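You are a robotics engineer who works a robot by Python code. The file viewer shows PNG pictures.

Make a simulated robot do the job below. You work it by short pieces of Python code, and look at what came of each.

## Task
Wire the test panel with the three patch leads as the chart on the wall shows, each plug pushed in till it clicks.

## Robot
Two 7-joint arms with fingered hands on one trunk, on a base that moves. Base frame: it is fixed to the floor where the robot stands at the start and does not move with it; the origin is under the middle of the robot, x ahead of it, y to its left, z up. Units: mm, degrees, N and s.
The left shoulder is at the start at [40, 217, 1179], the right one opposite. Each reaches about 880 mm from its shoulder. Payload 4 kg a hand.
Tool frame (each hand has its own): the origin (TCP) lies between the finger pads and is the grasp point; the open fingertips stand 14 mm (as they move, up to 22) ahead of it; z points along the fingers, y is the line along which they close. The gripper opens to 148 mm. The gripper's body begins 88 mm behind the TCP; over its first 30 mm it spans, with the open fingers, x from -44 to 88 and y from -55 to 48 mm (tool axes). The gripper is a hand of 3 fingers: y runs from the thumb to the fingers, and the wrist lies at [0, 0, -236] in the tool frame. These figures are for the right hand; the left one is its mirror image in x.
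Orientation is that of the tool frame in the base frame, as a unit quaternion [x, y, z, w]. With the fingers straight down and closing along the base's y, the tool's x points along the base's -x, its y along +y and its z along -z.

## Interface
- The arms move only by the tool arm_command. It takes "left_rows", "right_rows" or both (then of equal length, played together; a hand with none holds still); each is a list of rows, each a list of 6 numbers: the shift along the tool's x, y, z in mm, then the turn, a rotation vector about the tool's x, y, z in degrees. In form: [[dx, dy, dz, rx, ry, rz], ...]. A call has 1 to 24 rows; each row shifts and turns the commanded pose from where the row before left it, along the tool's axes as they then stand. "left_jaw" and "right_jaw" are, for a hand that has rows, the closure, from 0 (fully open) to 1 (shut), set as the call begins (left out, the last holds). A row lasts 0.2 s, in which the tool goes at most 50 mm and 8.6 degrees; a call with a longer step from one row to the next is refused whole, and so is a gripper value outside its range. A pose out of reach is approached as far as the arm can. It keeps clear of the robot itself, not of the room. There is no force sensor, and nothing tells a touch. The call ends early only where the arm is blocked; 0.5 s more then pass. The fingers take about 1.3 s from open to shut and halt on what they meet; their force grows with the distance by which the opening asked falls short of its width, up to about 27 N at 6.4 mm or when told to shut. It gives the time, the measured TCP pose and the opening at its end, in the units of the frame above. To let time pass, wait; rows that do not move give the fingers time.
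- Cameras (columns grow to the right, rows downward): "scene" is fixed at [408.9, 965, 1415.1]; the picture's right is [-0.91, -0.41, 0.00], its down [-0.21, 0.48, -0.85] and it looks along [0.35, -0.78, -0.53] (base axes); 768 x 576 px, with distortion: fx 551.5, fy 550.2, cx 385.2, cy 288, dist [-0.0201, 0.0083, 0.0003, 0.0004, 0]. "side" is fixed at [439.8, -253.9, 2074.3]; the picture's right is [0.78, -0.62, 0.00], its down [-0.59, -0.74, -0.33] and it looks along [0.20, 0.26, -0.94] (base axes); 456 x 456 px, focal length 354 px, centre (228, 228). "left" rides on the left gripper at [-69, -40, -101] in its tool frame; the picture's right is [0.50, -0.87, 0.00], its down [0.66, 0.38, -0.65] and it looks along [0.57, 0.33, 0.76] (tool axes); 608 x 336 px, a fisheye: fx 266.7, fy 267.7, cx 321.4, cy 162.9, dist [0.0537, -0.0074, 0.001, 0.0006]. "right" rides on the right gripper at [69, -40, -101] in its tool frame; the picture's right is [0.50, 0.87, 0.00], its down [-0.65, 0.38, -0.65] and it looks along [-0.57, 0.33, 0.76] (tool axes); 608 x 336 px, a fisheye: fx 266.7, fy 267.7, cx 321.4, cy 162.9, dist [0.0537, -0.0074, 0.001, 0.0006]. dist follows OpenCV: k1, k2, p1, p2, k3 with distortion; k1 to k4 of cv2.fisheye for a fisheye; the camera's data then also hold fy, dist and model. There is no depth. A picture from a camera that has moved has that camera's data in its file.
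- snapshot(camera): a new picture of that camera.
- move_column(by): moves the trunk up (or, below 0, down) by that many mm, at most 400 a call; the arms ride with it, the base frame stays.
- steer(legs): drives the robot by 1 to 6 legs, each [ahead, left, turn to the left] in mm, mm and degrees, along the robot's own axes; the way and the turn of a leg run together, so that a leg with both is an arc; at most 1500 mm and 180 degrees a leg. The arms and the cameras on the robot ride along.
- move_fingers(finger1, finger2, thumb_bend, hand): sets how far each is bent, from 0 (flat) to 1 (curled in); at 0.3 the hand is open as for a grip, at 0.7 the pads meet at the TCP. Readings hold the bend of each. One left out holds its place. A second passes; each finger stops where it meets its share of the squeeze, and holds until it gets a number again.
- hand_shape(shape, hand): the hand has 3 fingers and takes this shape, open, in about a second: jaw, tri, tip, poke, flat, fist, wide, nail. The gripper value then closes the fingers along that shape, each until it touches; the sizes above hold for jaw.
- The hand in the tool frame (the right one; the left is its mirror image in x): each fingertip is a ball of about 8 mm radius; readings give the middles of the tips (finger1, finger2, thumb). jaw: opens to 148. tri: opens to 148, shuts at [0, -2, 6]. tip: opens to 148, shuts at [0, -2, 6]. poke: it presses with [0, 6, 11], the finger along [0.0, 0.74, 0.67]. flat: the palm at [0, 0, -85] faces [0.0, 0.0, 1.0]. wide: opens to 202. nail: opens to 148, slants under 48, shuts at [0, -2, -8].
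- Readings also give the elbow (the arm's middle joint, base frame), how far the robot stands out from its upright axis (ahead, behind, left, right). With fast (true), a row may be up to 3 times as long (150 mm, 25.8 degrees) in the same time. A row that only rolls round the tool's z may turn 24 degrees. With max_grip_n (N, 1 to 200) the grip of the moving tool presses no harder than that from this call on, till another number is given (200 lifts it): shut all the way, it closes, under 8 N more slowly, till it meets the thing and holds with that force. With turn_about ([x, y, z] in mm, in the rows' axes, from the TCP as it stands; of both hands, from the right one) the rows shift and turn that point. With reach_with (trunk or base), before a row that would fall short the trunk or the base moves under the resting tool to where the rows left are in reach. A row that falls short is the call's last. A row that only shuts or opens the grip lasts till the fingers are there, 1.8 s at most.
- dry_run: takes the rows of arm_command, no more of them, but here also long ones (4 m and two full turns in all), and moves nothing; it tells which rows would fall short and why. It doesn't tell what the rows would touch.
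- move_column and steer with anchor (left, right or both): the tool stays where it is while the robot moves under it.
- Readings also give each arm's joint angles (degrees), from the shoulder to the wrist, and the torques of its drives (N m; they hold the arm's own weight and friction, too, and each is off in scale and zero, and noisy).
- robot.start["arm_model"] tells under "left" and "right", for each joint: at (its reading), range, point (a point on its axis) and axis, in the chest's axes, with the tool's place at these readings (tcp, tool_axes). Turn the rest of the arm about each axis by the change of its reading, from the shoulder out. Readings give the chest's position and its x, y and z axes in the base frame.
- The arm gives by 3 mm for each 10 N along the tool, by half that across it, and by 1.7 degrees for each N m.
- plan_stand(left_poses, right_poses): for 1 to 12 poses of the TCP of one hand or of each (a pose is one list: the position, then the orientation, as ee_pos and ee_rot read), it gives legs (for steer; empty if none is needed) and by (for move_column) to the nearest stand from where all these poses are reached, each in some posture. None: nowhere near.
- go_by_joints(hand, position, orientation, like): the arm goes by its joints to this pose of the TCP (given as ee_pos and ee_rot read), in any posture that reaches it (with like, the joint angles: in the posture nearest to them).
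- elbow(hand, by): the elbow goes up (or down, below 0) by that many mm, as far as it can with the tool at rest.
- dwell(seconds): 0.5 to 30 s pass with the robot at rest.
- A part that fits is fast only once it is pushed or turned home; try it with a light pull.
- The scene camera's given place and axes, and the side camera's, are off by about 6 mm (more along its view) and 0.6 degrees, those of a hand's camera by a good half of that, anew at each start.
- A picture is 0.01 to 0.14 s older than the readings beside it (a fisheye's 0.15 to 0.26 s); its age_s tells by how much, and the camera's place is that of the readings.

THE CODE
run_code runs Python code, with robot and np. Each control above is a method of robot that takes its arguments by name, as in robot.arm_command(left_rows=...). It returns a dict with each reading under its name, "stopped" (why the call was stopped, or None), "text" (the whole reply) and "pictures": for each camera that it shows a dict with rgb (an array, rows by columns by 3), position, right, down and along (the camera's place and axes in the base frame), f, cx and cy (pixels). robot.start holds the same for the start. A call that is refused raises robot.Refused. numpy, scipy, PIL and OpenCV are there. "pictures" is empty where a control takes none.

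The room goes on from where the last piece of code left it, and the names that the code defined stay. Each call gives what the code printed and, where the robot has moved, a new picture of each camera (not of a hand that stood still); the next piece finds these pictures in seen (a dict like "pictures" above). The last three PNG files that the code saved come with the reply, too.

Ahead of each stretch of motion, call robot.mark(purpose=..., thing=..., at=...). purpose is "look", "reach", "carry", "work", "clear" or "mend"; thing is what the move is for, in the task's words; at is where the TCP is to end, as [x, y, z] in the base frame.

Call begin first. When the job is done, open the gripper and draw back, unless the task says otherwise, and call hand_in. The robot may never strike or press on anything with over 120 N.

Request:
begin()

```text
The code runs in /workdir/runs/start0.
t: 0.0
left_ee_pos: [446.1, 78.8, 1096.7]
left_ee_rot: [0.0, 1.0, -0.001, -0.001]
left_grip_width: 147.9
left_shape: jaw
left_bend: [0.3, 0.3, 0.3]
left_fingertips: [[-71.5, 41.5, 6.1], [71.3, 40.9, 5.9], [0.4, -82.2, 5.7]]
left_joint angles: [110.4, 25.4, -88.9, 103.6, -109.0, 116.8, -49.8]
left_joint torques: [17.93, -0.51, 6.38, -1.51, -0.1, 0.03, 0.0]
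left_elbow: [359.8, 347.6, 1298.6]
right_ee_pos: [352.0, -284.5, 1114.6]
right_ee_rot: [0.0, 1.0, 0.002, 0.0]
right_grip_width: 148.1
right_shape: jaw
right_bend: [0.3, 0.3, 0.3]
right_fingertips: [[70.9, 41.5, 5.7], [-71.1, 41.1, 5.7], [-0.4, -82.7, 5.8]]
right_joint angles: [109.3, 60.2, -76.9, 124.9, -116.8, 138.2, 107.4]
right_joint torques: [12.17, -2.67, 5.87, -1.67, 0.12, -0.04, -0.06]
right_elbow: [232.6, -517.9, 1253.1]
trunk travel left (down, up): [-350.0, 156.0]
robot x, y, heading: [2.6, 1.7, 0.1]
stands out: [540.0, 276.0, 403.0, 589.0]
chest position: [4.6, -1.3, 1179.1]
chest axes: [[1.0, 0.0, -0.0041], [0.0, 1.0, 0.001], [0.0041, -0.001, 1.0]]
at 0 s; pictures: scene, right, left, side
```

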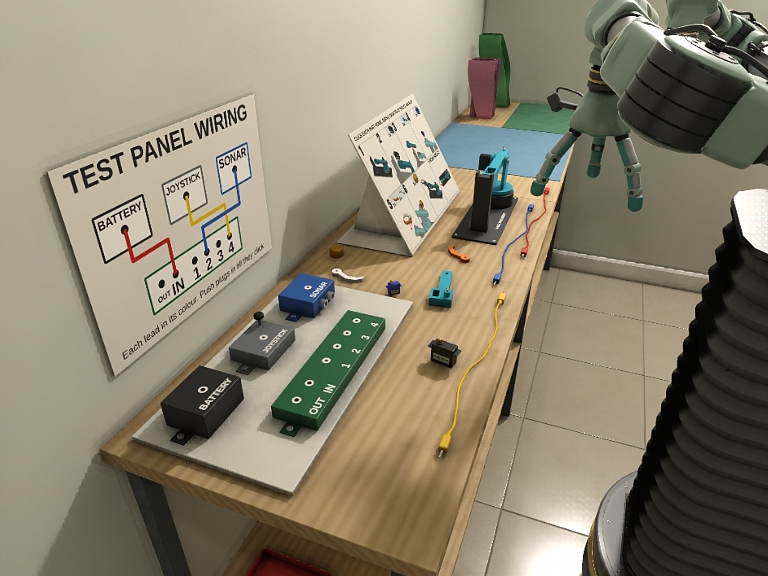

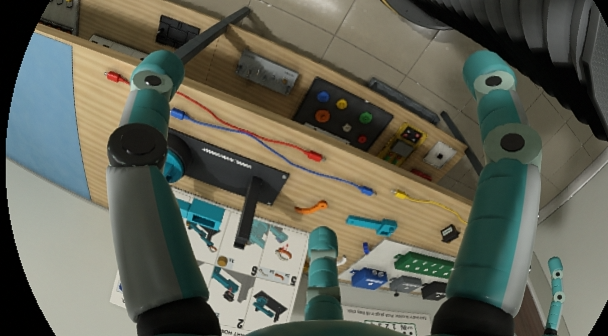

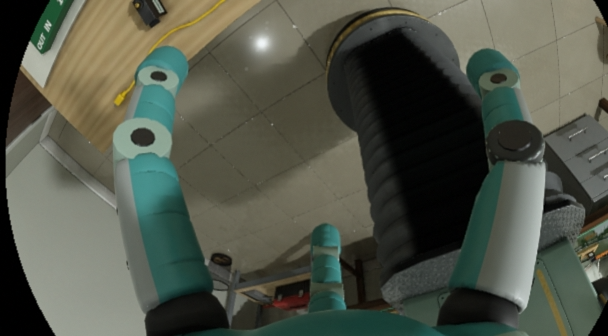

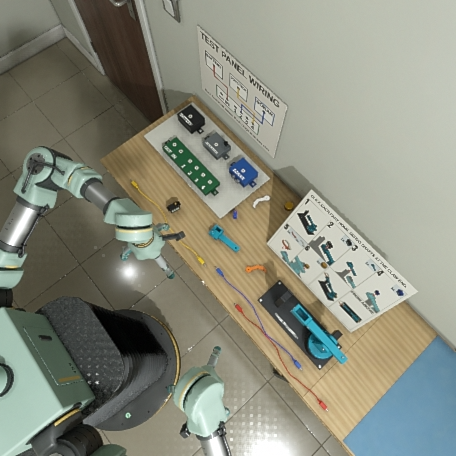

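```python
import cv2, json
from PIL import Image
S=robot.start
print(S.keys())
for k,p in S['pictures'].items():
    print(k,{a:(b if a!='rgb' else b.shape) for a,b in p.items()})
print(S['arm_model'])
def crop(img,box,scale,name):
    x0,y0,x1,y1=box
    c=cv2.resize(img[y0:y1,x0:x1],None,fx=scale,fy=scale,interpolation=cv2.INTER_CUBIC)
    Image.fromarray(c).save(name)
sc=S['pictures']['scene']['rgb']
crop(sc,(40,80,290,390),4,'a.png')
crop(sc,(140,250,420,470),4,'b.png')
crop(sc,(400,170,580,480),4,'c.png')
```

```text
dict_keys(['stopped', 'text', 't', 'left_ee_pos', 'left_ee_rot', 'left_grip_width', 'left_shape', 'left_bend', 'left_fingertips', 'left_joint angles', 'left_joint torques', 'left_elbow', 'right_ee_pos', 'right_ee_rot', 'right_grip_width', 'right_shape', 'right_bend', 'right_fingertips', 'right_joint angles', 'right_joint torques', 'right_elbow', 'trunk travel left (down, up)', 'robot x, y, heading', 'stands out', 'chest position', 'chest axes', 'pictures', 'arm_model'])
scene {'position': array([ 408.9,  965. , 1415.1]), 'right': array([-0.9133, -0.4073,  0.    ]), 'down': array([-0.2143,  0.4804, -0.8505]), 'along': array([ 0.3464, -0.7767, -0.526 ]), 'f': 551.5, 'cx': 385.2, 'cy': 288.0, 'fy': 550.2, 'dist': array([-0.0201,  0.0083,  0.0003,  0.0004,  0.    ]), 'model': 'radial', 'age_s': 0.048, 'rgb': (576, 768, 3)}
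right {'position': array([ 283.4, -324.4, 1214.1]), 'right': array([-4.999e-01,  8.661e-01,  6.000e-04]), 'down': array([0.6555, 0.3779, 0.6539]), 'along': array([ 0.5662,  0.3272, -0.7566]), 'f': 266.7, 'cx': 321.4, 'cy': 162.9, 'fy': 267.7, 'dist': array([ 0.0537, -0.0074,  0.001 ,  0.0006]), 'model': 'fisheye', 'age_s': 0.199, 'rgb': (336, 608, 3)}
left {'position': array([ 514.6,   39.2, 1196.3]), 'right': array([-4.975e-01, -8.675e-01, -3.000e-04]), 'down': array([-0.6559,  0.3759,  0.6546]), 'along': array([-0.5677,  0.3259, -0.756 ]), 'f': 266.7, 'cx': 321.4, 'cy': 162.9, 'fy': 267.7, 'dist': array([ 0.0537, -0.0074,  0.001 ,  0.0006]), 'model': 'fisheye', 'age_s': 0.16, 'rgb': (336, 608, 3)}
side {'position': array([ 439.8, -253.9, 2074.3]), 'right': array([ 0.7823, -0.6229,  0.    ]), 'down': array([-0.5886, -0.7393, -0.3271]), 'along': array([ 0.2037,  0.2559, -0.945 ]), 'f': 354.1, 'cx': 228.0, 'cy': 228.0, 'age_s': 0.016, 'rgb': (456, 456, 3)}
{'left': {'at': [110.44, 25.39, -88.95, 103.56, -108.96, 116.77, -49.81], 'range': [[-66.0, 170.0], [-23.0, 147.0], [-147.0, 147.0], [2.0, 144.0], [-164.0, 164.0], [-164.0, 164.0], [-172.0, 172.0]], 'point': [[35.1, 147.6, 0.8], [35.1, 217.7, 0.8], [127.7, 264.8, 35.7], [355.7, 347.3, 122.2], [399.7, 266.5, 140.7], [434.7, 81.7, 157.7], [435.1, 81.6, 102.7]], 'axis': [[0.0, -1.0, 0.001], [-0.353, 0.0009, 0.9356], [-0.8452, -0.4291, -0.3185], [0.3603, -0.0175, -0.9327], [-0.1855, 0.9785, -0.09], [0.5545, 0.6626, 0.5034], [-0.0073, 0.0012, 1.0]], 'slides': [False, False, False, False, False, False, False], 'tcp': [436.4, 81.4, -78.0], 'tool_axes': [[-1.0, -0.0009, -0.0073], [-0.0009, 1.0, -0.0012], [0.0073, -0.0012, -1.0]]}, 'right': {'at': [109.3, 60.17, -76.87, 124.95, -116.76, 138.24, 107.4], 'range': [[-66.0, 170.0],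 [-23.0, 147.0], [-147.0, 147.0], [2.0, 144.0], [-164.0, 164.0], [-164.0, 164.0], [-172.0, 172.0]], 'point': [[35.1, -145.2, 1.1], [35.1, -215.4, 1.2], [86.5, -310.4, 19.5], [228.0, -517.6, 77.2], [280.5, -451.1, 117.5], [341.3, -282.2, 176.2], [341.7, -282.2, 121.2]], 'axis': [[0.0, -1.0, 0.001], [0.3345, -0.0009, -0.9424], [0.4688, -0.8673, 0.1672], [-0.5115, -0.1122, 0.8519], [0.3218, 0.8943, 0.3109], [-0.2557, 0.826, -0.5024], [0.007, -0.0005, -1.0]], 'slides': [False, False, False, False, False, False, False], 'tcp': [343.0, -282.3, -59.5], 'tool_axes': [[-1.0, -0.0003, -0.007], [-0.0003, 1.0, -0.0006], [0.007, -0.0005, -1.0]]}}
at 0 s; pictures: a.png, b.png, c.png
```

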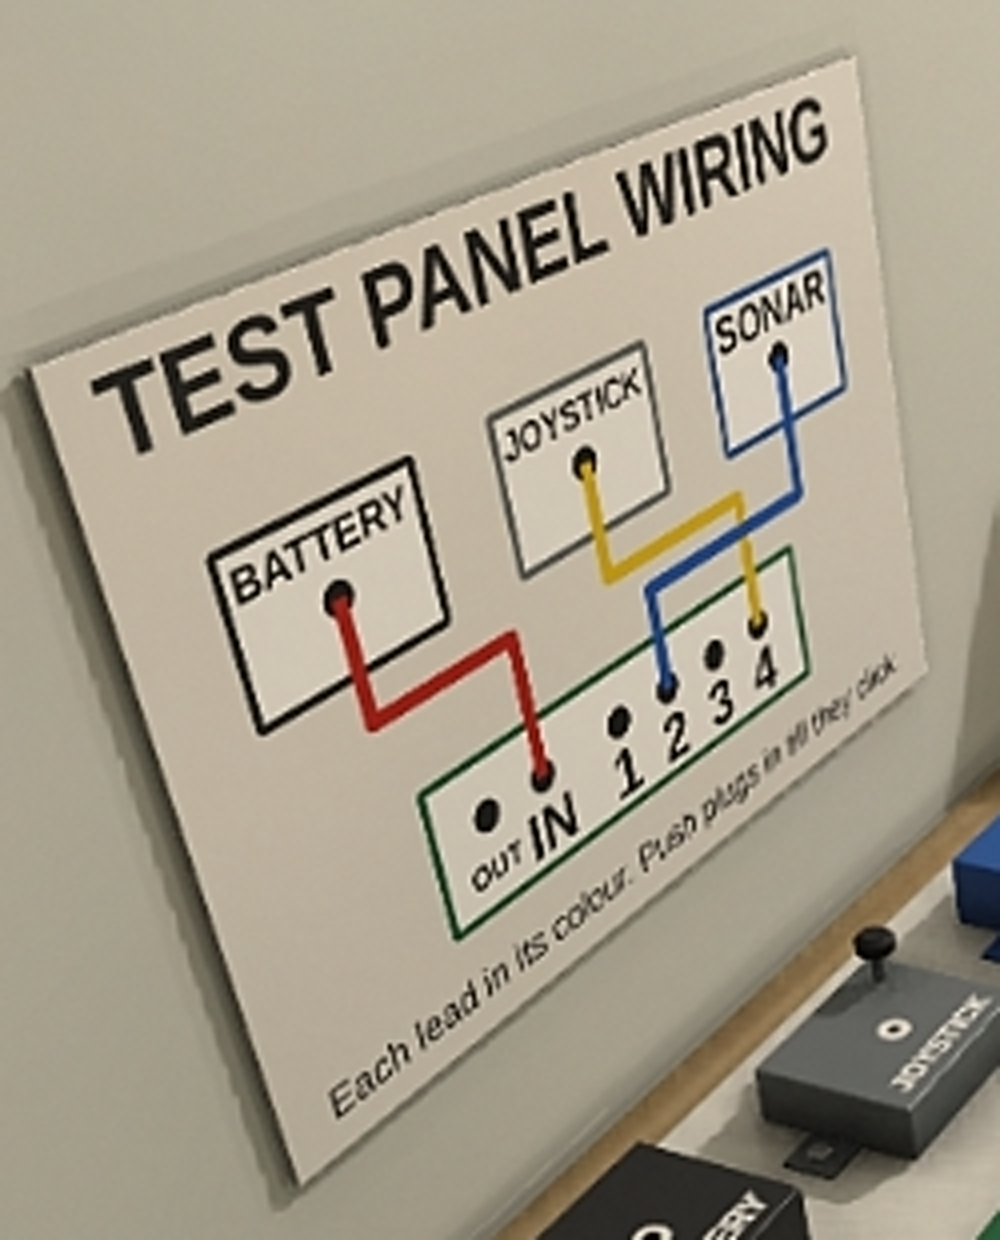

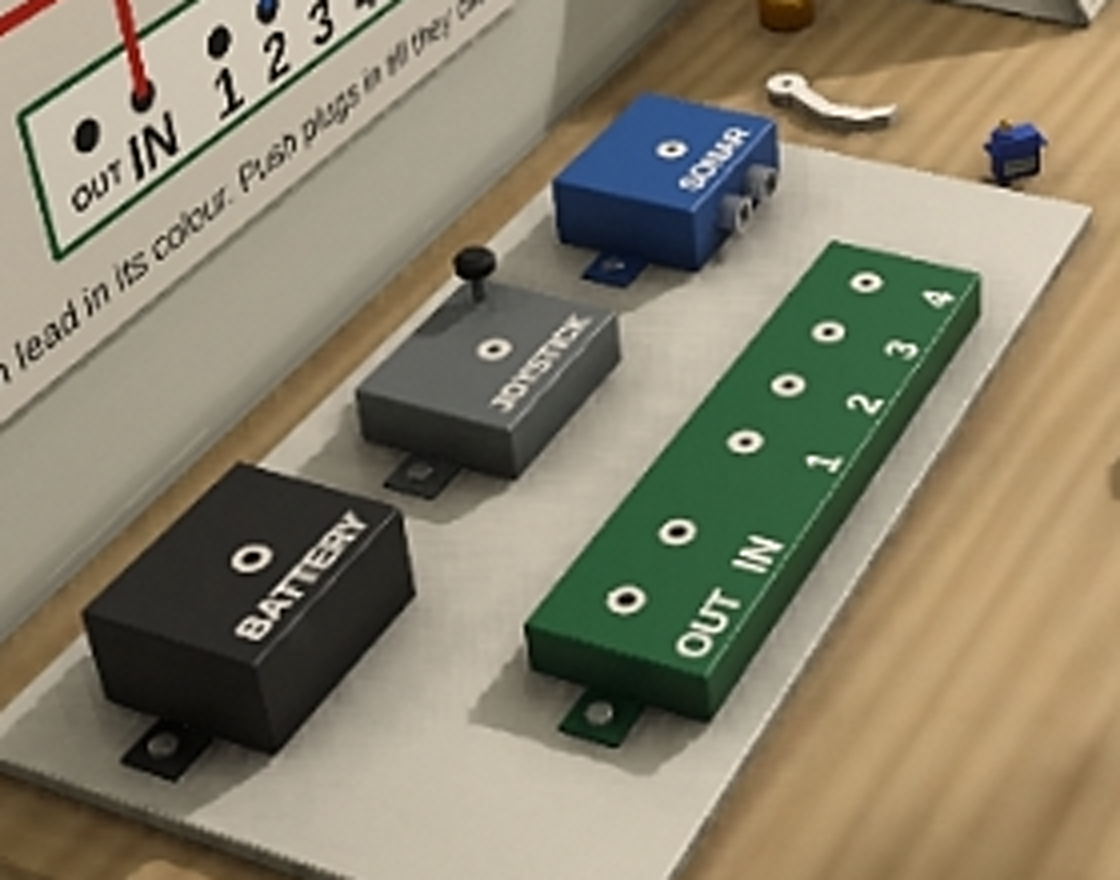

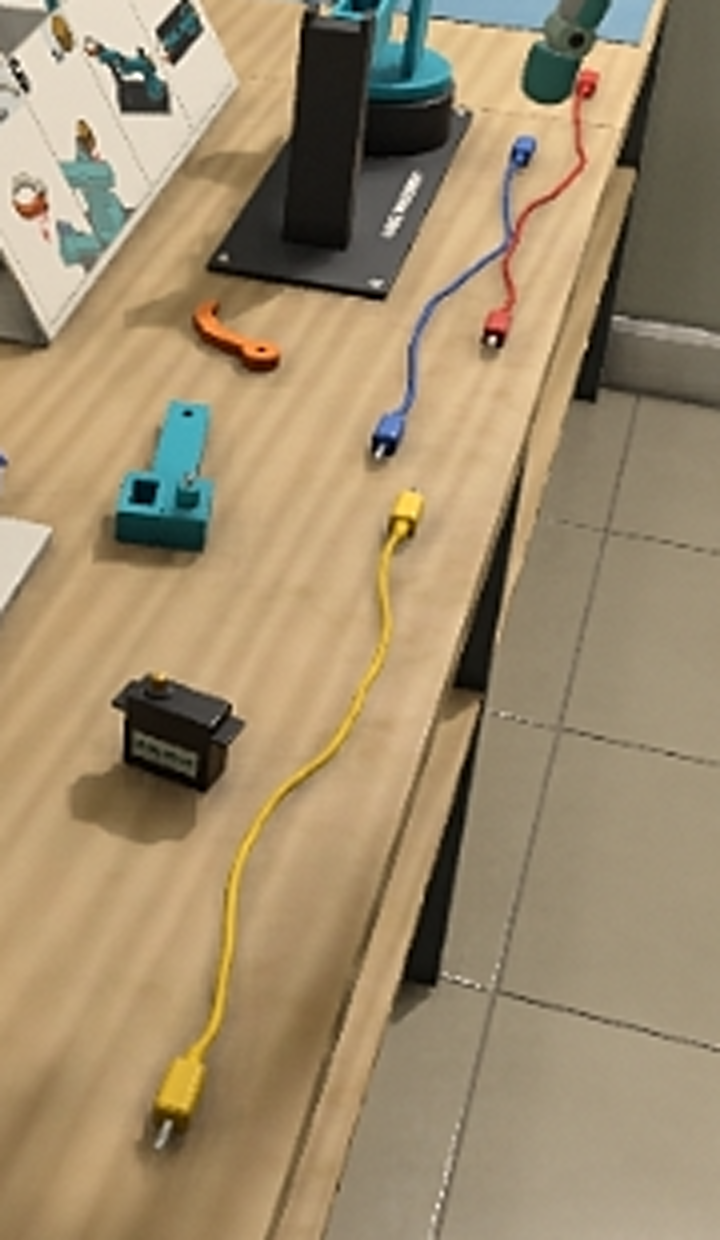

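```python
def avg(cam,n=6):
    ps=[]
    for i in range(n):
        r=robot.snapshot(camera=cam)
        ps.append(r['pictures'][cam])
    p=dict(ps[-1]); p['rgb']=np.clip(np.mean([q['rgb'].astype(float) for q in ps],0)+0.5,0,255).astype(np.uint8)
    p['sd']=np.std([q['rgb'].astype(float) for q in ps],0).mean()
    return p
P0={c:avg(c) for c in ['scene','side','right','left']}
for c in P0: print(c,P0[c]['sd'],P0[c]['position'])
def grid(img,box,scale,name,step=10,pts=None):
    x0,y0,x1,y1=box
    c=cv2.resize(img[y0:y1,x0:x1],None,fx=scale,fy=scale,interpolation=cv2.INTER_CUBIC)
    c=np.ascontiguousarray(c)
    for x in range((x0//step+1)*step,x1,step):
        X=int((x-x0+0.5)*scale)
        cv2.line(c,(X,0),(X,8),(255,0,255),1); cv2.putText(c,str(x),(X-12,20),cv2.FONT_HERSHEY_SIMPLEX,0.38,(255,0,255),1)
    for y in range((y0//step+1)*step,y1,step):
        Y=int((y-y0+0.5)*scale)
        cv2.line(c,(0,Y),(8,Y),(255,0,255),1); cv2.putText(c,str(y),(10,Y+4),cv2.FONT_HERSHEY_SIMPLEX,0.38,(255,0,255),1)
    if pts is not None:
        for q in pts:
            cv2.drawMarker(c,(int((q[0]-x0+0.5)*scale),int((q[1]-y0+0.5)*scale)),(0,255,255),cv2.MARKER_CROSS,9,1)
    if name: Image.fromarray(c).save(name)
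    return c
grid(P0['side']['rgb'],(120,90,290,240),7,'a.png')
grid(P0['side']['rgb'],(180,230,360,430),6,'b.png')
grid(P0['right']['rgb'],(90,50,480,310),3,'c.png',20)
```

```text
scene 0.6870595753424069 [ 408.9  965.  1415.1]
side 0.6733764019746336 [ 439.8 -253.9 2074.3]
right 3.6211038935687423 [ 283.4 -324.4 1214.1]
left 4.427195980164876 [ 514.6   39.2 1196.3]
at 0 s; pictures: a.png, b.png, c.png
```

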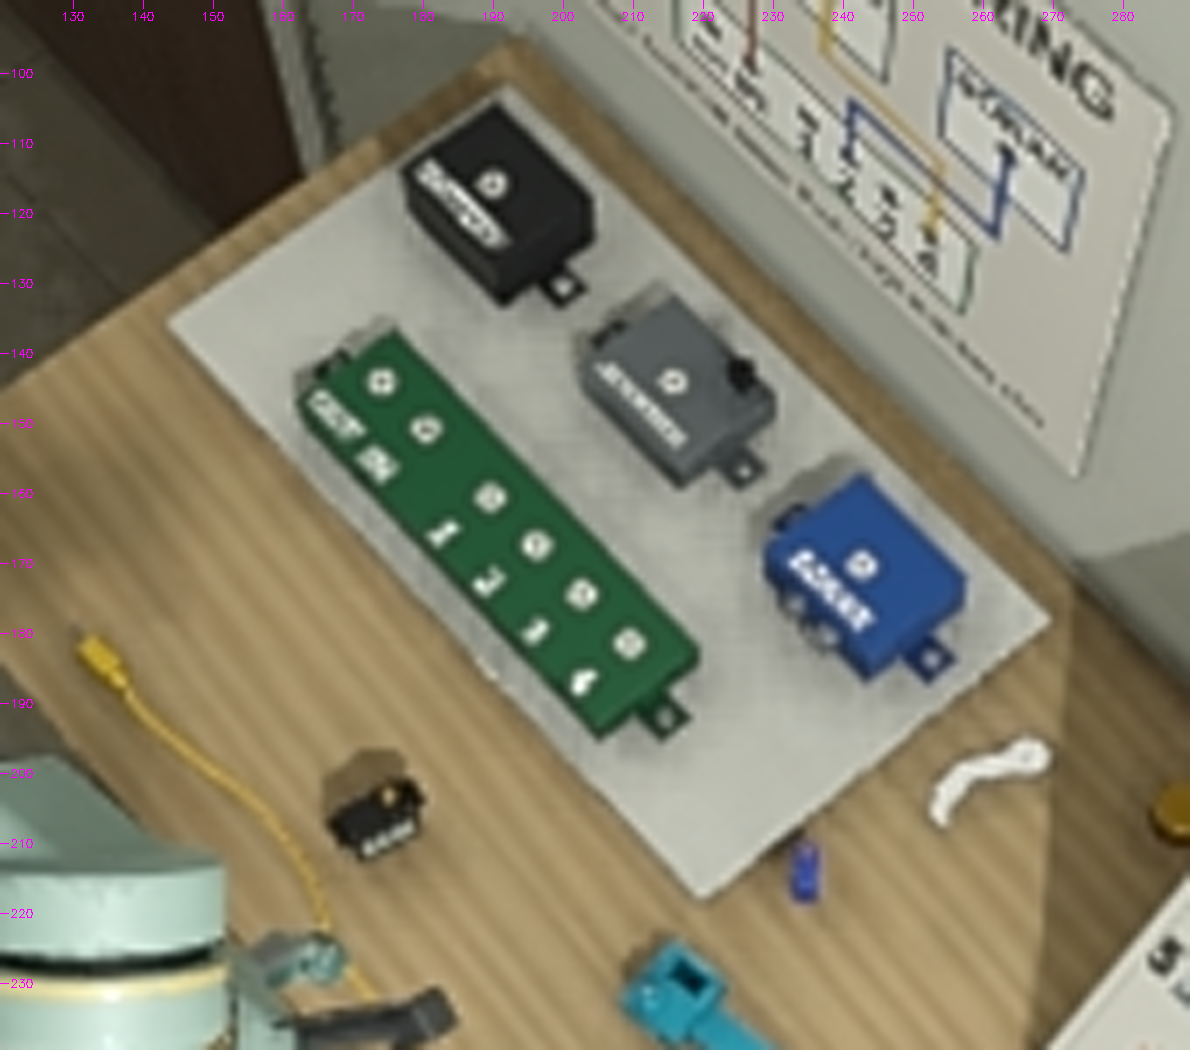

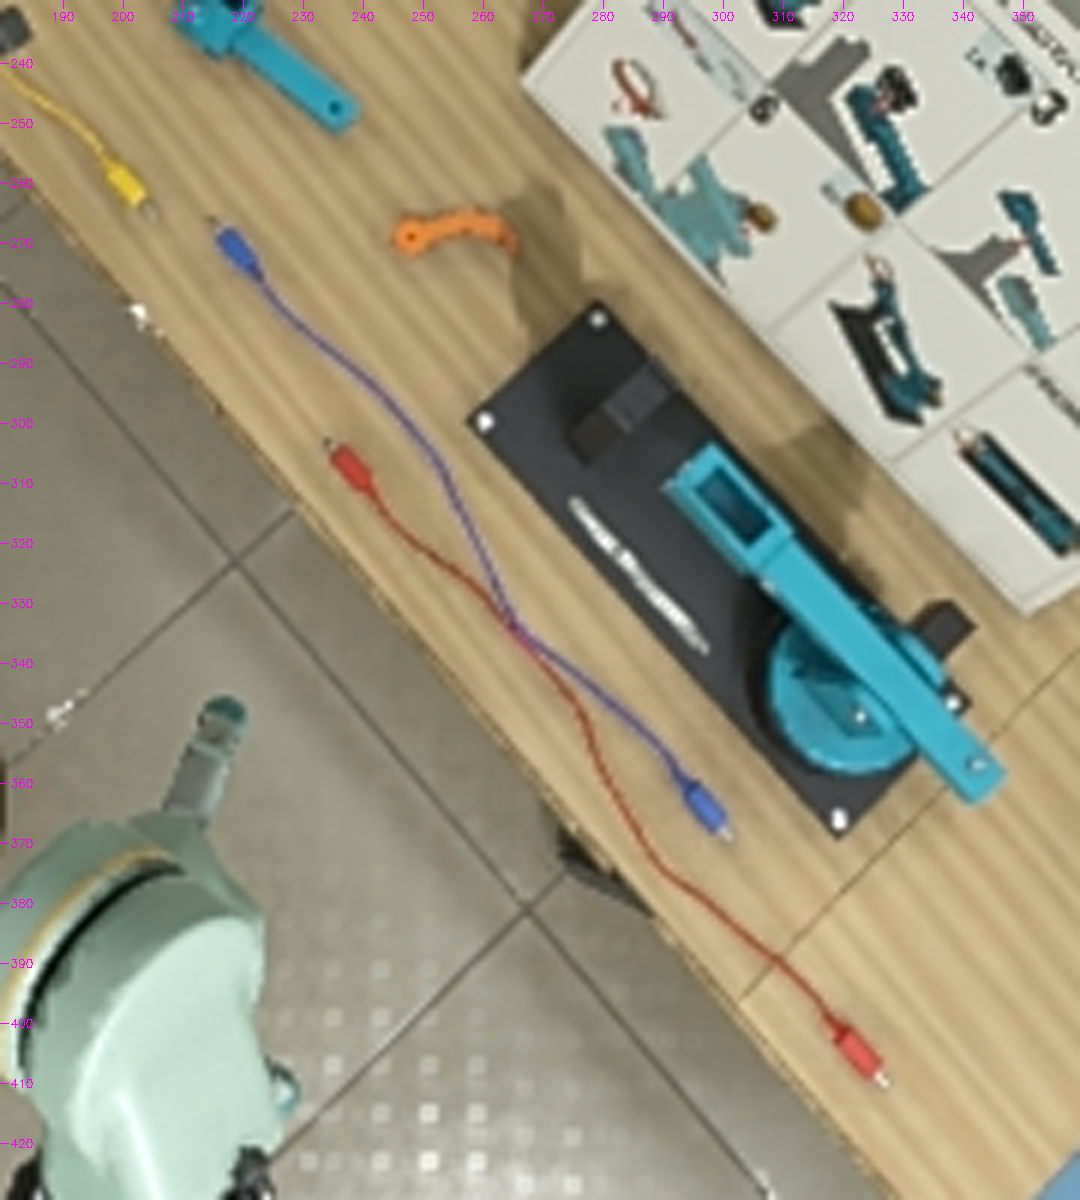

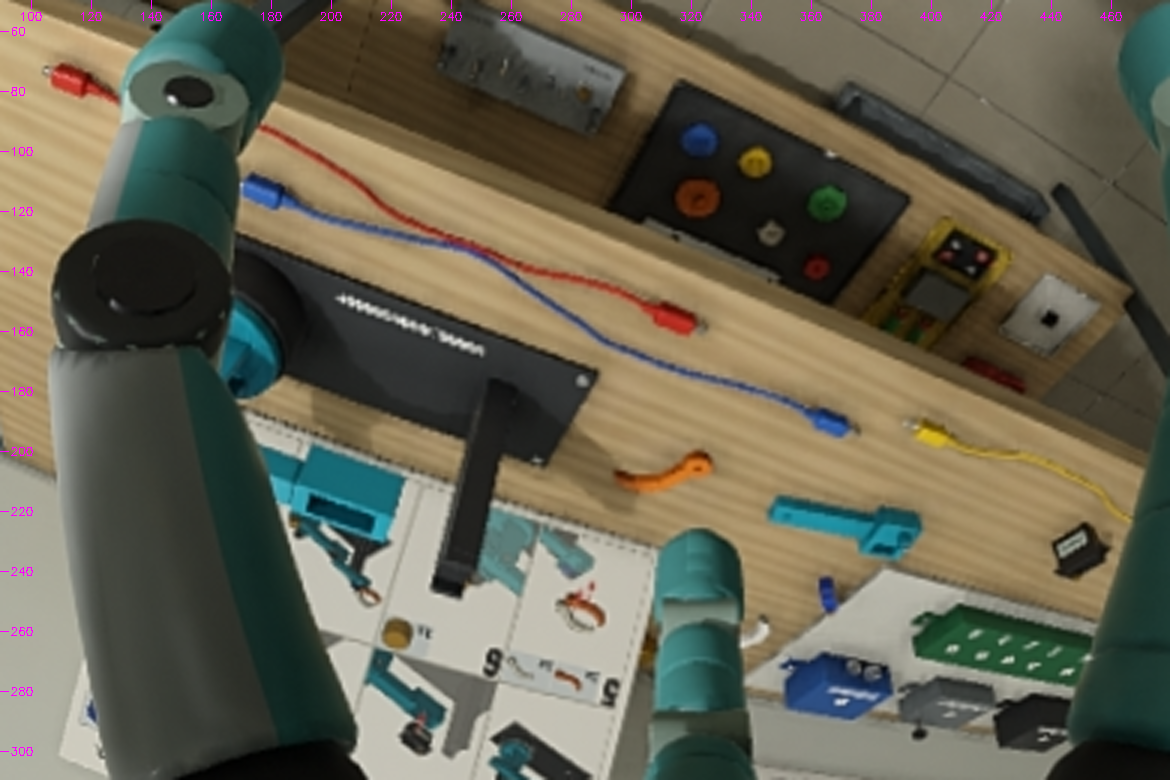

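```python
from scipy.optimize import least_squares
from scipy.spatial.transform import Rotation as Rot
np.set_printoptions(precision=2,suppress=True,linewidth=160)
def camR(p):
    R=np.array([p['right'],p['down'],p['along']],float).T
    u,s,vt=np.linalg.svd(R); return u@vt
def proj_c(p,Xc):
    Xc=np.atleast_2d(Xc).astype(float)
    fx=p['f']; fy=p.get('fy',fx)
    m=p.get('model')
    if m=='fisheye':
        k=p['dist']; r=np.hypot(Xc[:,0],Xc[:,1]); th=np.arctan2(r,Xc[:,2])
        td=th*(1+k[0]*th**2+k[1]*th**4+k[2]*th**6+k[3]*th**8)
        s=td/np.maximum(r,1e-9); x=Xc[:,0]*s; y=Xc[:,1]*s
    else:
        x=Xc[:,0]/Xc[:,2]; y=Xc[:,1]/Xc[:,2]
        if m=='radial':
            k1,k2,p1,p2,k3=p['dist']; r2=x*x+y*y; g=1+k1*r2+k2*r2**2+k3*r2**3
            x,y=x*g+2*p1*x*y+p2*(r2+2*x*x), y*g+p1*(r2+2*y*y)+2*p2*x*y
    return np.stack([fx*x+p['cx'],fy*y+p['cy']],1)
def proj(p,X):
    return proj_c(p,(np.atleast_2d(X)-p['position'])@camR(p))
def ray_c(p,uv):
    fx=p['f']; fy=p.get('fy',fx); x=(uv[0]-p['cx'])/fx; y=(uv[1]-p['cy'])/fy
    m=p.get('model')
    if m=='fisheye':
        k=p['dist']; td=np.hypot(x,y); th=td
        for i in range(20):
            th-= (th*(1+k[0]*th**2+k[1]*th**4+k[2]*th**6+k[3]*th**8)-td)/(1+3*k[0]*th**2+5*k[1]*th**4+7*k[2]*th**6+9*k[3]*th**8)
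        s=np.sin(th)/max(td,1e-9); d=np.array([x*s,y*s,np.cos(th)])
    elif m=='radial':
        q=cv2.undistortPoints(np.array([[uv]],float),np.array([[fx,0,p['cx']],[0,fy,p['cy']],[0,0,1]]),np.array(p['dist']))[0,0]
        d=np.array([q[0],q[1],1.])
    else: d=np.array([x,y,1.])
    return d/np.linalg.norm(d)
def ray(p,uv): return camR(p)@ray_c(p,uv)
def onz(p,uv,z):
    d=ray(p,uv); return p['position']+d*(z-p['position'][2])/d[2]
def tri(obs):
    A=np.zeros((3,3)); b=np.zeros(3)
    for p,uv in obs:
        d=ray(p,uv); M=np.eye(3)-np.outer(d,d); A+=M; b+=M@p['position']
    X=np.linalg.solve(A,b)
    return X,[proj(p,X)[0]-uv for p,uv in obs]
def ringc(img,uv,r):
    # centroid of the bright ring
    u,v=int(round(uv[0])),int(round(uv[1]))
    w=img[v-r:v+r+1,u-r:u+r+1].astype(float).min(2)
    big=cv2.resize(w,None,fx=8,fy=8,interpolation=cv2.INTER_CUBIC)
    edge=np.median(np.r_[w[0],w[-1],w[:,0],w[:,-1]])
    m=(big>(edge+big.max())/2*0.9).astype(np.uint8)
    cs,_=cv2.findContours(m,cv2.RETR_EXTERNAL,cv2.CHAIN_APPROX_NONE)
    c=max(cs,key=lambda c:cv2.contourArea(cv2.convexHull(c)))
    e=cv2.fitEllipse(cv2.convexHull(c))
    return np.array([(e[0][0]+0.5)/8-0.5+u-r,(e[0][1]+0.5)/8-0.5+v-r]),np.array(e[1])/8
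sc_s={'bat':(202.4,389),'joy':(263,336.8),'son':(307.6,286.8),'out':(296,399.4),'in':(309,382.4),'1':(325.8,360),'2':(336.5,345.8),'3':(346.5,332.5),'4':(356,320.2)}
sd_s={'bat':(189.9,115.9),'joy':(215.6,144),'son':(242.5,170.2),'out':(174,144),'in':(180.3,150.8),'1':(189.5,160.5),'2':(196.2,167.3),'3':(202.6,174.3),'4':(209.5,181.2)}
SK={}
for k in sc_s:
    a,ea=ringc(P0['scene']['rgb'],sc_s[k],7); b,eb=ringc(P0['side']['rgb'],sd_s[k],3)
    X,res=tri([(P0['scene'],a),(P0['side'],b)])
    SK[k]=(a,b,X)
    print(k,a,ea,b,eb,X,res)
ims=[grid(P0['scene']['rgb'],b,12,None,5) for b in [(425,425,465,465),(480,280,520,320),(478,258,518,298)]]
ims2=[grid(P0['scene']['rgb'],b,12,None,5) for b in [(504,232,544,272),(510,190,550,230),(526,172,566,212)]]
Image.fromarray(np.vstack([np.hstack(ims),np.hstack(ims2)])).save('a.png')
ims=[grid(P0['side']['rgb'],b,20,None,5) for b in [(122,172,146,196),(188,248,212,272),(207,259,231,283)]]
ims2=[grid(P0['side']['rgb'],b,20,None,5) for b in [(226,295,250,319),(285,352,309,376),(311,393,335,417)]]
Image.fromarray(np.vstack([np.hstack(ims),np.hstack(ims2)])).save('b.png')
ims=[grid(P0['left']['rgb'],(104,80,144,120),12,None,5)]+[grid(P0['right']['rgb'],b,12,None,5) for b in [(380,174,420,214),(346,170,386,210)]]
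ims2=[grid(P0['right']['rgb'],b,12,None,5) for b in [(295,135,335,175),(160,95,200,135),(95,57,135,97)]]
Image.fromarray(np.vstack([np.hstack(ims),np.hstack(ims2)])).save('c.png')
```

```text
bat [202.42 389.16] [6.23 9.97] [189.93 115.85] [3.31 3.68] [877.05 536.32 884.97] [array([3.08, 1.37]), array([ 0.5 , -1.08])]
joy [263.1  336.85] [4.96 8.32] [215.71 144.05] [3.52 4.04] [885.32 379.2  866.58] [array([2.97, 1.36]), array([ 0.66, -1.21])]
son [307.5  286.94] [3.87 7.35] [242.68 170.23] [3.75 4.16] [893.7  221.42 872.34] [array([2.91, 1.34]), array([ 0.81, -1.35])]
out [296.02 399.5 ] [6.74 9.65] [174.06 144.07] [3.78 3.89] [757.84 482.2  864.56] [array([3.62, 1.5 ]), array([ 0.76, -1.2 ])]
in [308.91 382.53] [6.29 9.1 ] [180.39 150.85] [3.8  4.39] [759.91 442.53 863.6 ] [array([3.66, 1.52]), array([ 0.82, -1.26])]
1 [325.85 359.97] [5.53 8.73] [189.63 160.61] [3.78 4.14] [762.92 385.47 862.97] [array([3.63, 1.5 ]), array([ 0.88, -1.32])]
2 [336.61 345.82] [5.25 8.25] [196.16 167.41] [3.73 4.  ] [765.06 346.11 862.43] [array([3.49, 1.44]), array([ 0.9 , -1.32])]
3 [346.69 332.53] [4.83 7.99] [202.74 174.38] [3.84 4.08] [767.01 306.61 862.  ] [array([3.46, 1.41]), array([ 0.94, -1.35])]
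4 [356.1  320.15] [4.71 7.7 ] [209.51 181.46] [4.04 4.3 ] [769.21 266.89 861.34] [array([3.36, 1.37]), array([ 0.96, -1.36])]
at 0 s; pictures: a.png, b.png, c.png
```

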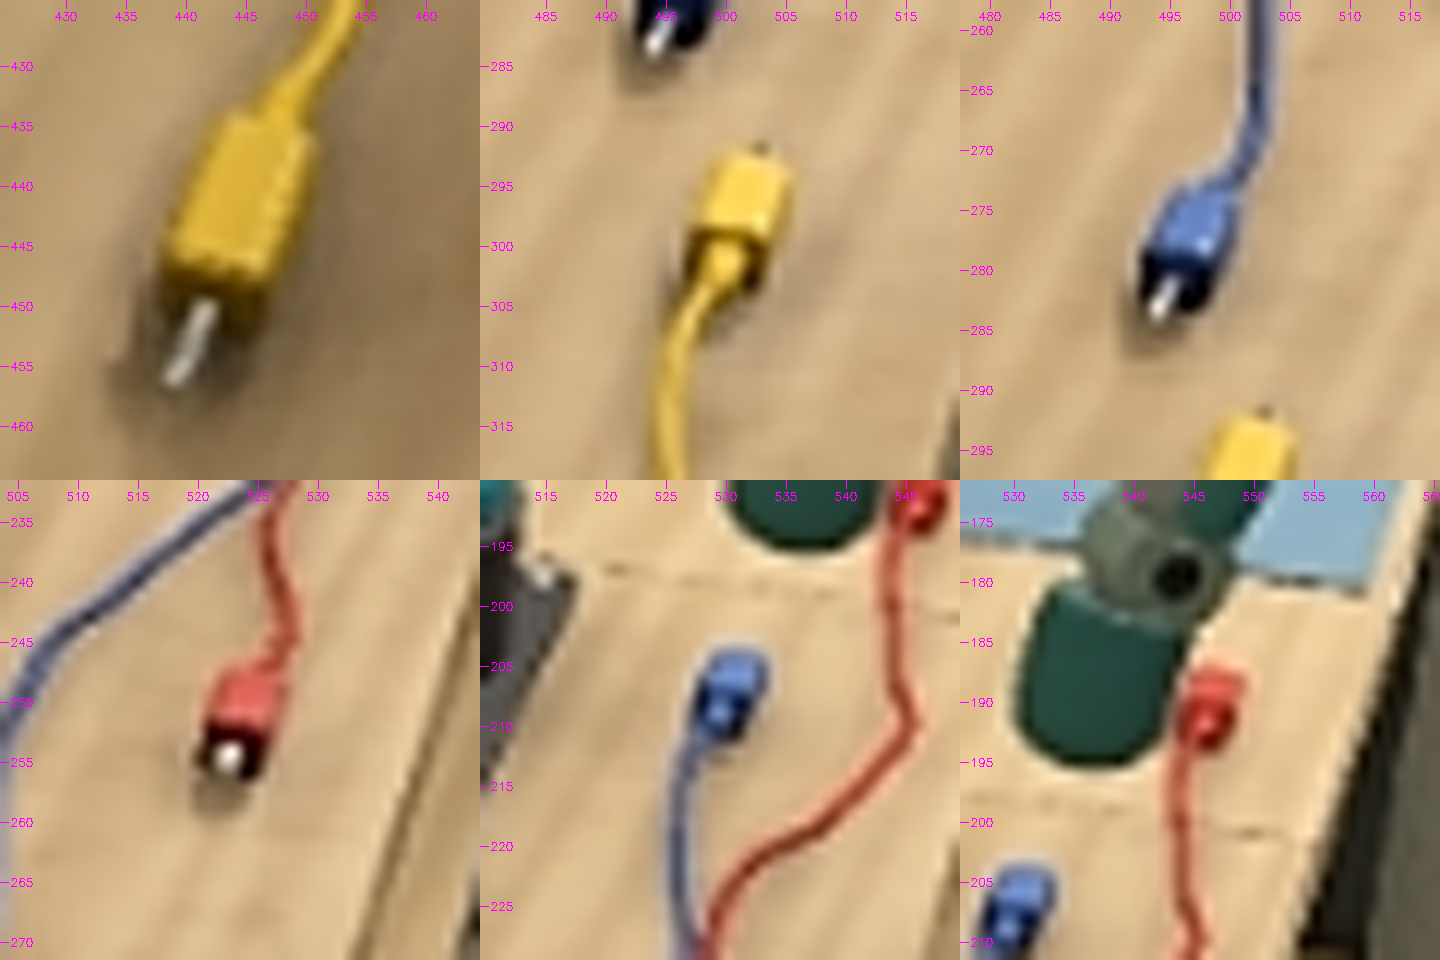

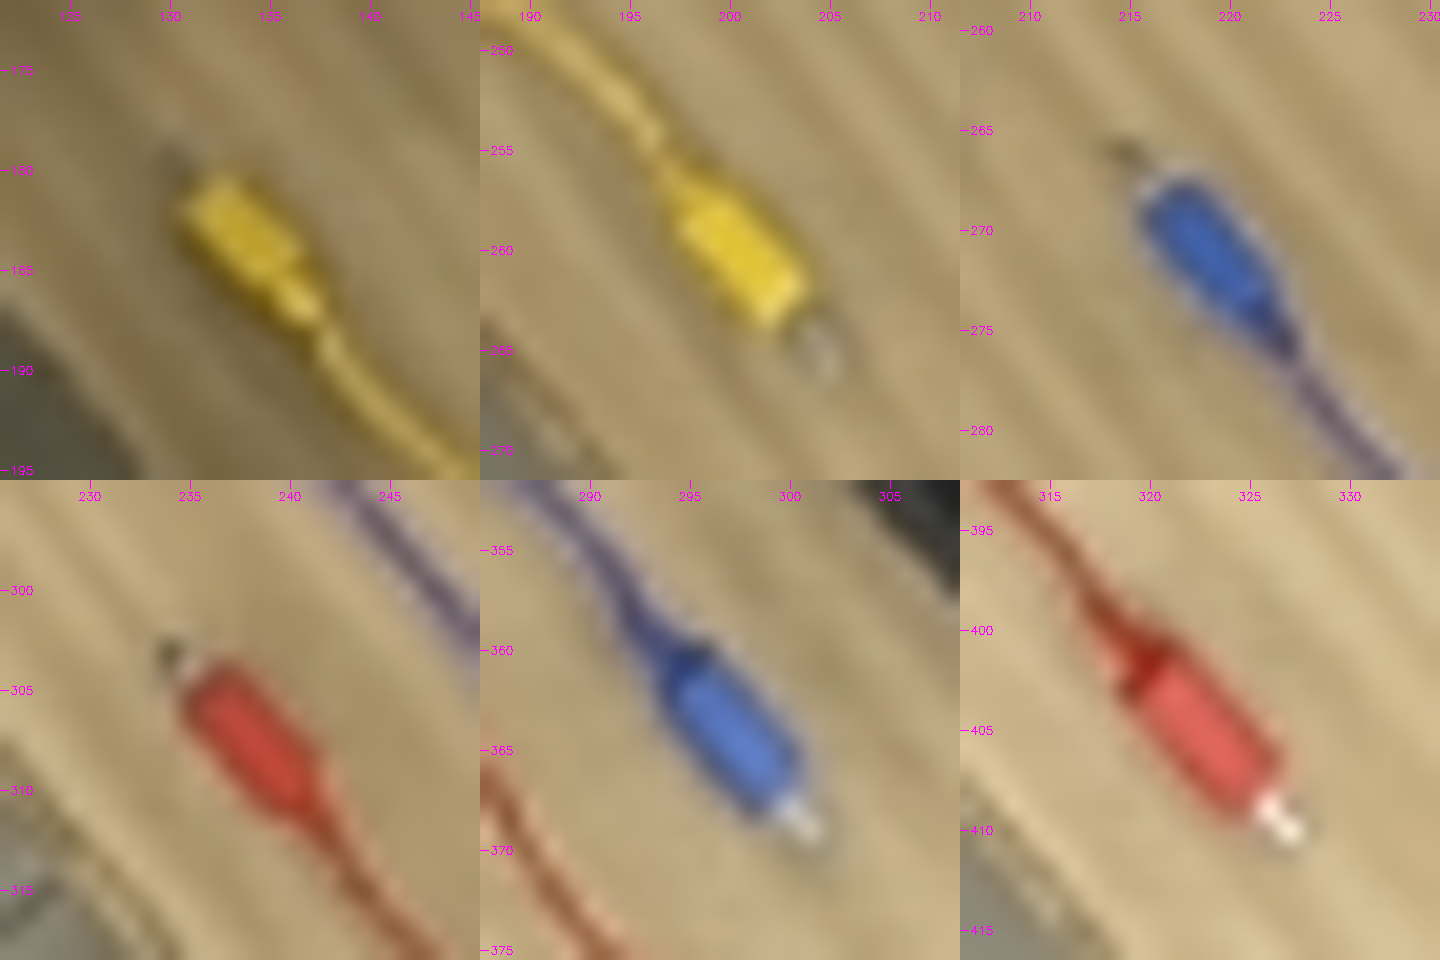

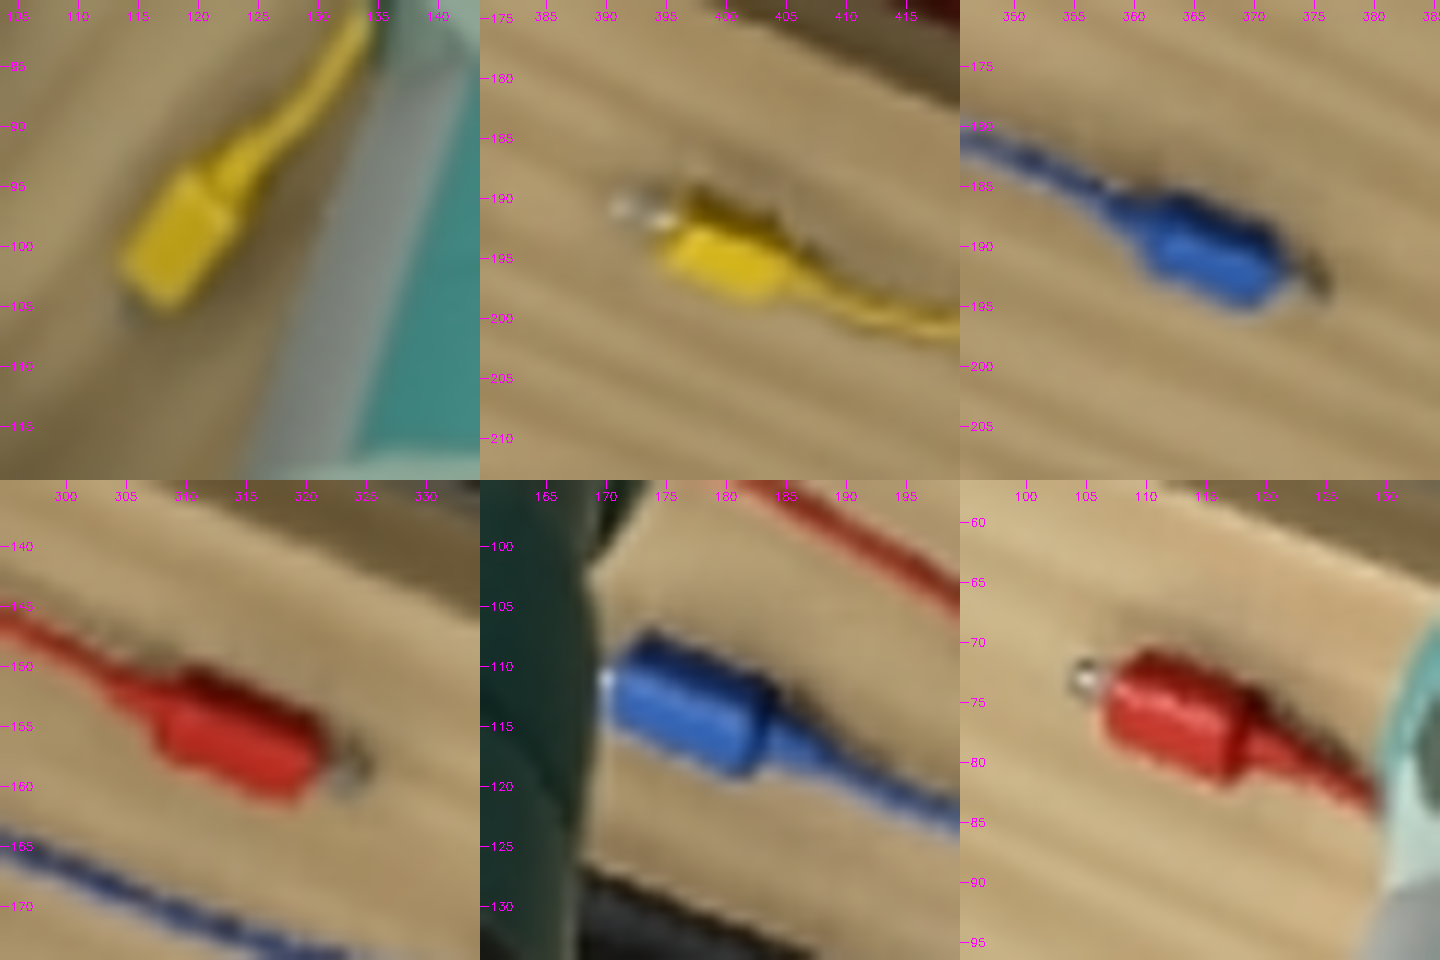

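```python
grid(P0['scene']['rgb'],(515,0,768,230),5,'a.png',20)
grid(P0['left']['rgb'],(0,0,608,336),2,'b.png',40)
sc,sd,rc,lc=P0['scene'],P0['side'],P0['right'],P0['left']
pl={'yL':[(sc,(444.2,442.5)),(sd,(133.7,183.2)),(lc,(118.3,99.3))],
'yR':[(sc,(501.2,298)),(sd,(200.6,260.3)),(rc,(399.8,194.2))],
'bL':[(sc,(496.5,278)),(sd,(219,271.2)),(rc,(366.6,190.5))],
'rL':[(sc,(523.6,251.7)),(sd,(238.1,307.6)),(rc,(314.6,155.8))],
'bR':[(sc,(530.3,207.3)),(sd,(297,364.3)),(rc,(176.7,113.2))],
'rR':[(sc,(546.4,190.5)),(sd,(322.8,405.1)),(rc,(113,76.3))]}
for k,o in pl.items(): print(k,*tri(o))
for k,(a,b) in {'plateFR':((412.5,301.5),(219.8,218.2)),'plateFL':((291.5,492),(143.5,135.5)),'servo':((444,349),(173,206)),'micro':((394,287),(234.5,214)),'tealhole':((447,273),(235.3,247.2)),'orange':((465,257.5),(248,269)),'white':((337,271),(266.5,198)),'screw':((493.5,240.5),(260.5,299.8)),'knob':((258.5,315),(225.5,142.5))}.items():
    print(k,*tri([(sc,a),(sd,b)]))
```

```text
yL [545.51 446.18 831.88] [array([3.97, 3.33]), array([3.29, 0.14]), array([-1.73,  4.52])]
yR [563.84  43.74 828.42] [array([3.51, 1.84]), array([ 2.94, -0.61]), array([2.45, 0.87])]
bL [591.17 -28.95 827.96] [array([3.54, 1.74]), array([ 2.94, -0.62]), array([2.45, 0.99])]
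rL [ 563.98 -170.98  827.38] [array([3.64, 1.4 ]), array([ 3.06, -0.55]), array([2.76, 1.24])]
bR [ 600.08 -434.1   827.49] [array([3.77, 0.57]), array([ 3.25, -0.5 ]), array([3.44, 1.22])]
rR [ 581.96 -574.34  827.86] [array([3.77, 0.27]), array([ 3.05, -0.52]), array([3.18, 1.42])]
plateFR [714.79 133.18 834.65] [array([3.7 , 1.34]), array([ 1.27, -1.56])]
plateFL [690.19 605.33 842.1 ] [array([4.23, 1.68]), array([ 0.79, -1.14])]
servo [604.17 273.33 855.05] [array([4.57, 1.49]), array([ 1.43, -1.52])]
micro [765.08 109.69 841.97] [array([2.88, 1.11]), array([ 1. , -1.3])]
tealhole [688.09   8.08 838.31] [array([3.2 , 1.06]), array([ 1.26, -1.45])]
orange [675.1  -81.83 832.85] [array([3.59, 1.12]), array([ 1.53, -1.72])]
white [904.58  87.64 833.61] [array([2.85, 1.27]), array([ 0.94, -1.44])]
screw [ 639.85 -192.83  831.07] [array([3.36, 0.93]), array([ 1.58, -1.7 ])]
knob [911.99 351.06 885.37] [array([2.65, 1.25]), array([ 0.6 , -1.14])]
at 0 s; pictures: a.png, b.png
```

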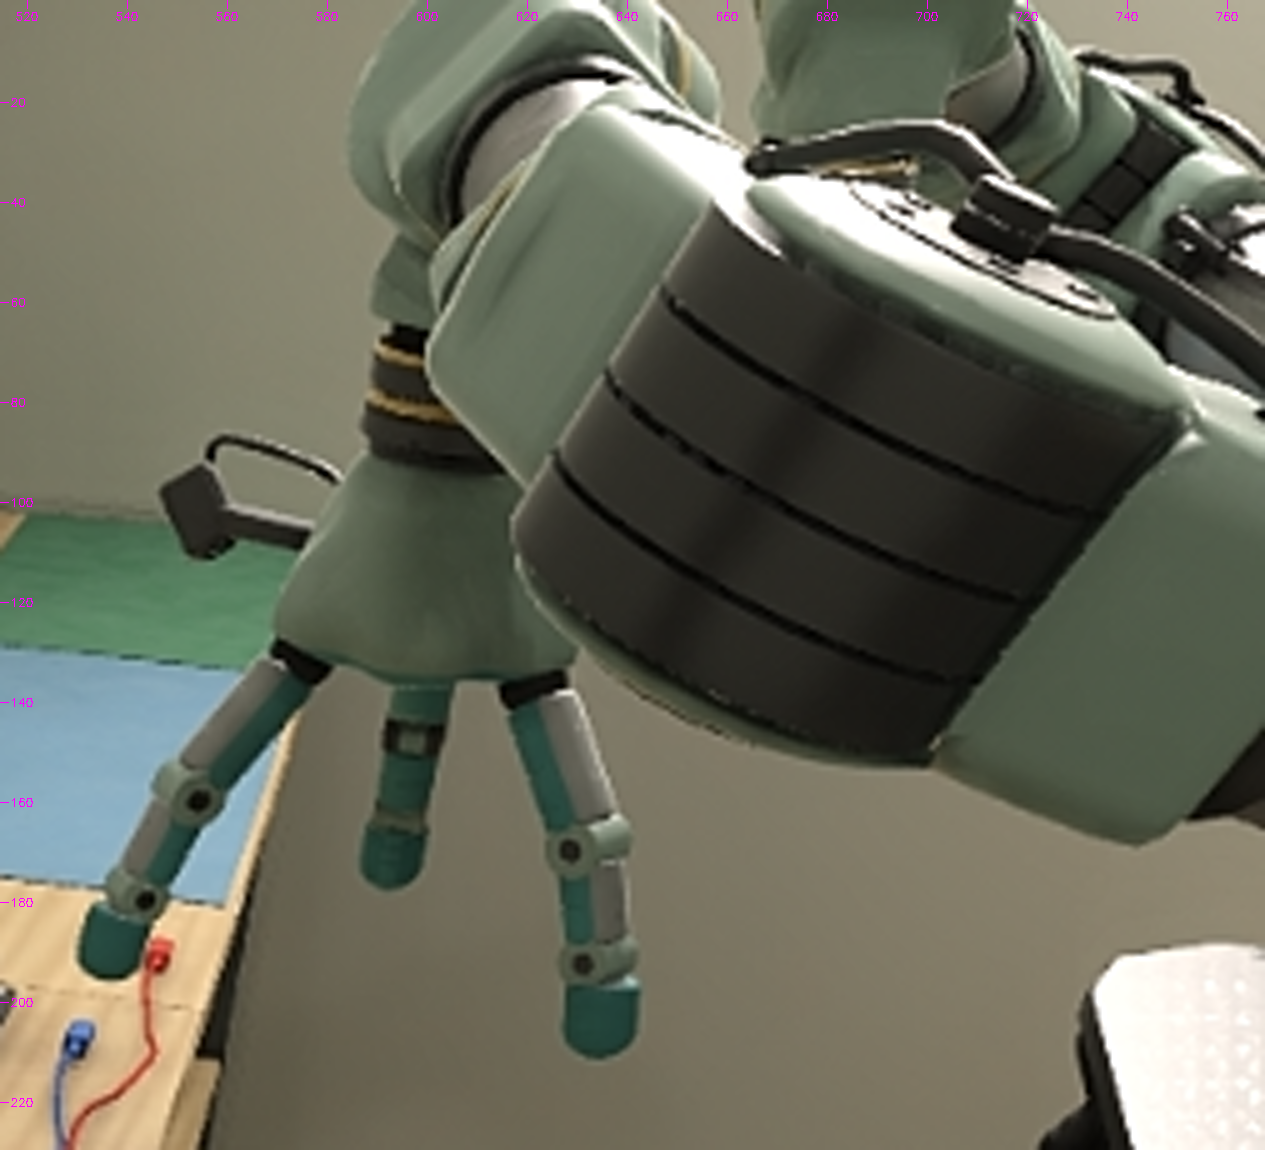

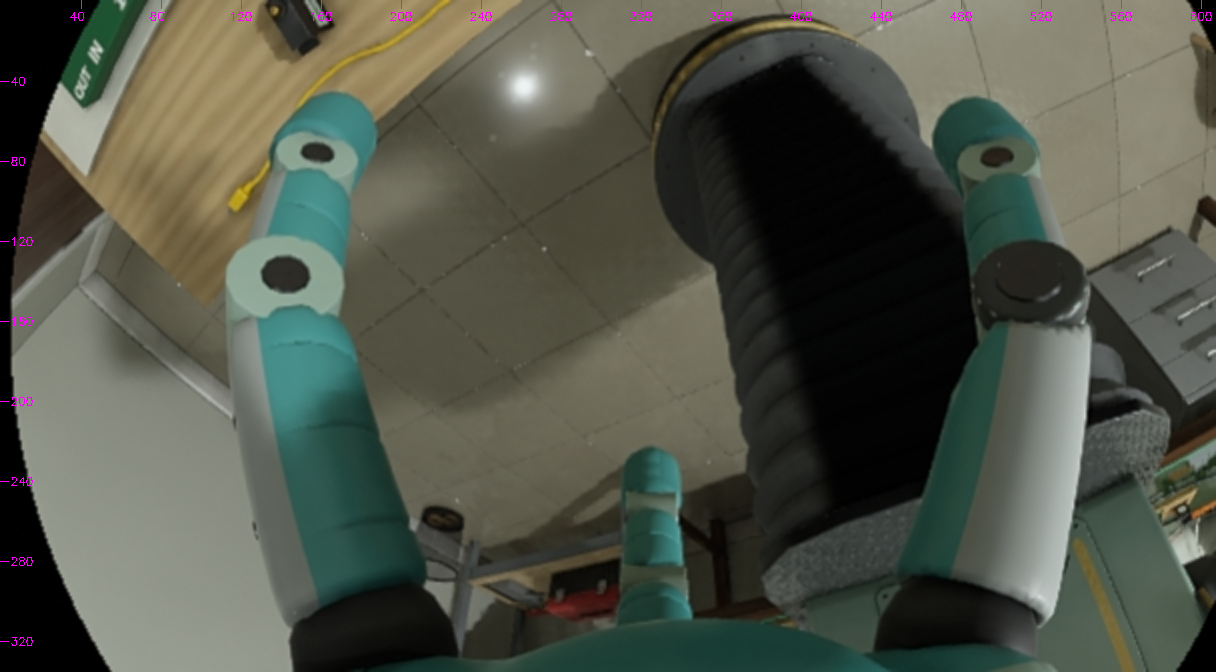

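```python
AM=S['arm_model']
def fk(hand,q,full=False):
    m=AM[hand]; R=np.eye(3); t=np.zeros(3); pts=[]; axs=[]
    for i in range(7):
        p=np.array(m['point'][i]); a=np.array(m['axis'][i]); a=a/np.linalg.norm(a)
        pts.append(R@p+t); axs.append(R@a)
        Ri=Rot.from_rotvec(a*np.radians(q[i]-m['at'][i])).as_matrix()
        t=R@(p-Ri@p)+t; R=R@Ri
    P=R@np.array(m['tcp'])+t; Q=R@np.array(m['tool_axes']).T
    return (P,Q,np.array(pts),np.array(axs)) if full else (P,Q)
for h in ['left','right']:
    pts=np.array(AM[h]['point']); ax=np.array(AM[h]['axis'])
    print(h,np.linalg.norm(np.diff(pts,axis=0),axis=1),[np.degrees(np.arccos(ax[i]@ax[i+1])).round() for i in range(6)])
    q=np.array(AM[h]['at']); 
    for e in [2,10,20,30,45]:
        q[3]=e; P,Q,pp,aa=fk(h,q,True); print(e,np.linalg.norm(pp[5]-pp[1]))
zt=822
for uv in [(102,160),(191,94),(180,256),(330,432)]: print('side',uv,onz(sd,uv,zt))
for uv in [(99,448),(436,576),(491,400),(540,250),(331,252)]: print('scene',uv,onz(sc,uv,zt))
for a,b in [((115,375),(200,96)),((271,253),(273.5,157.5)),((255,94),(287,106)),((48,171),(197,26))]: print('chart',*tri([(sc,a),(sd,b)]))
grid(sd['rgb'],(0,130,300,456),4,'a.png',20)
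grid(sc['rgb'],(400,280,768,576),3,'b.png',20)
grid(rc['rgb'],(0,0,608,336),2,'c.png',40)
```

```text
left [ 70.1  109.6  257.43  93.85 188.85  55.  ] [np.float64(90.0), np.float64(90.0), np.float64(90.0), np.float64(90.0), np.float64(60.0), np.float64(60.0)]
2 643.9559410555999
10 645.8407494897535
20 643.8530455060602
30 637.0557014036431
45 617.9717551572697
right [ 70.2  109.55 257.46  93.82 188.86  55.  ] [np.float64(90.0), np.float64(90.0), np.float64(90.0), np.float64(90.0), np.float64(60.0), np.float64(60.0)]
2 643.9580763871708
10 645.8424604811285
20 643.8541748239617
30 637.0561960541008
45 617.9712062614984
side (102, 160) [494.29 625.52 822.  ]
side (191, 94) [965.49 662.19 822.  ]
side (180, 256) [505.76 109.68 822.  ]
side (330, 432) [ 539.2  -639.98  822.  ]
scene (99, 448) [991.28 640.92 822.  ]
scene (436, 576) [499.9  622.64 822.  ]
scene (491, 400) [516.9  322.95 822.  ]
scene (540, 250) [ 541.62 -208.65  822.  ]
scene (331, 252) [976.63  -3.6  822.  ]
chart [969.29 582.73 907.66] [array([12.39,  5.4 ]), array([ 1.43, -4.37])]
chart [1004.44  178.12  900.75] [array([1.1 , 0.57]), array([ 0.31, -0.58])]
chart [1002.73  172.38 1204.49] [array([0.86, 0.63]), array([ 0.22, -0.57])]
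chart [ 981.1   586.42 1206.85] [array([2.27, 1.51]), array([ 0.1, -0.9])]
at 0 s; pictures: a.png, b.png, c.png
```

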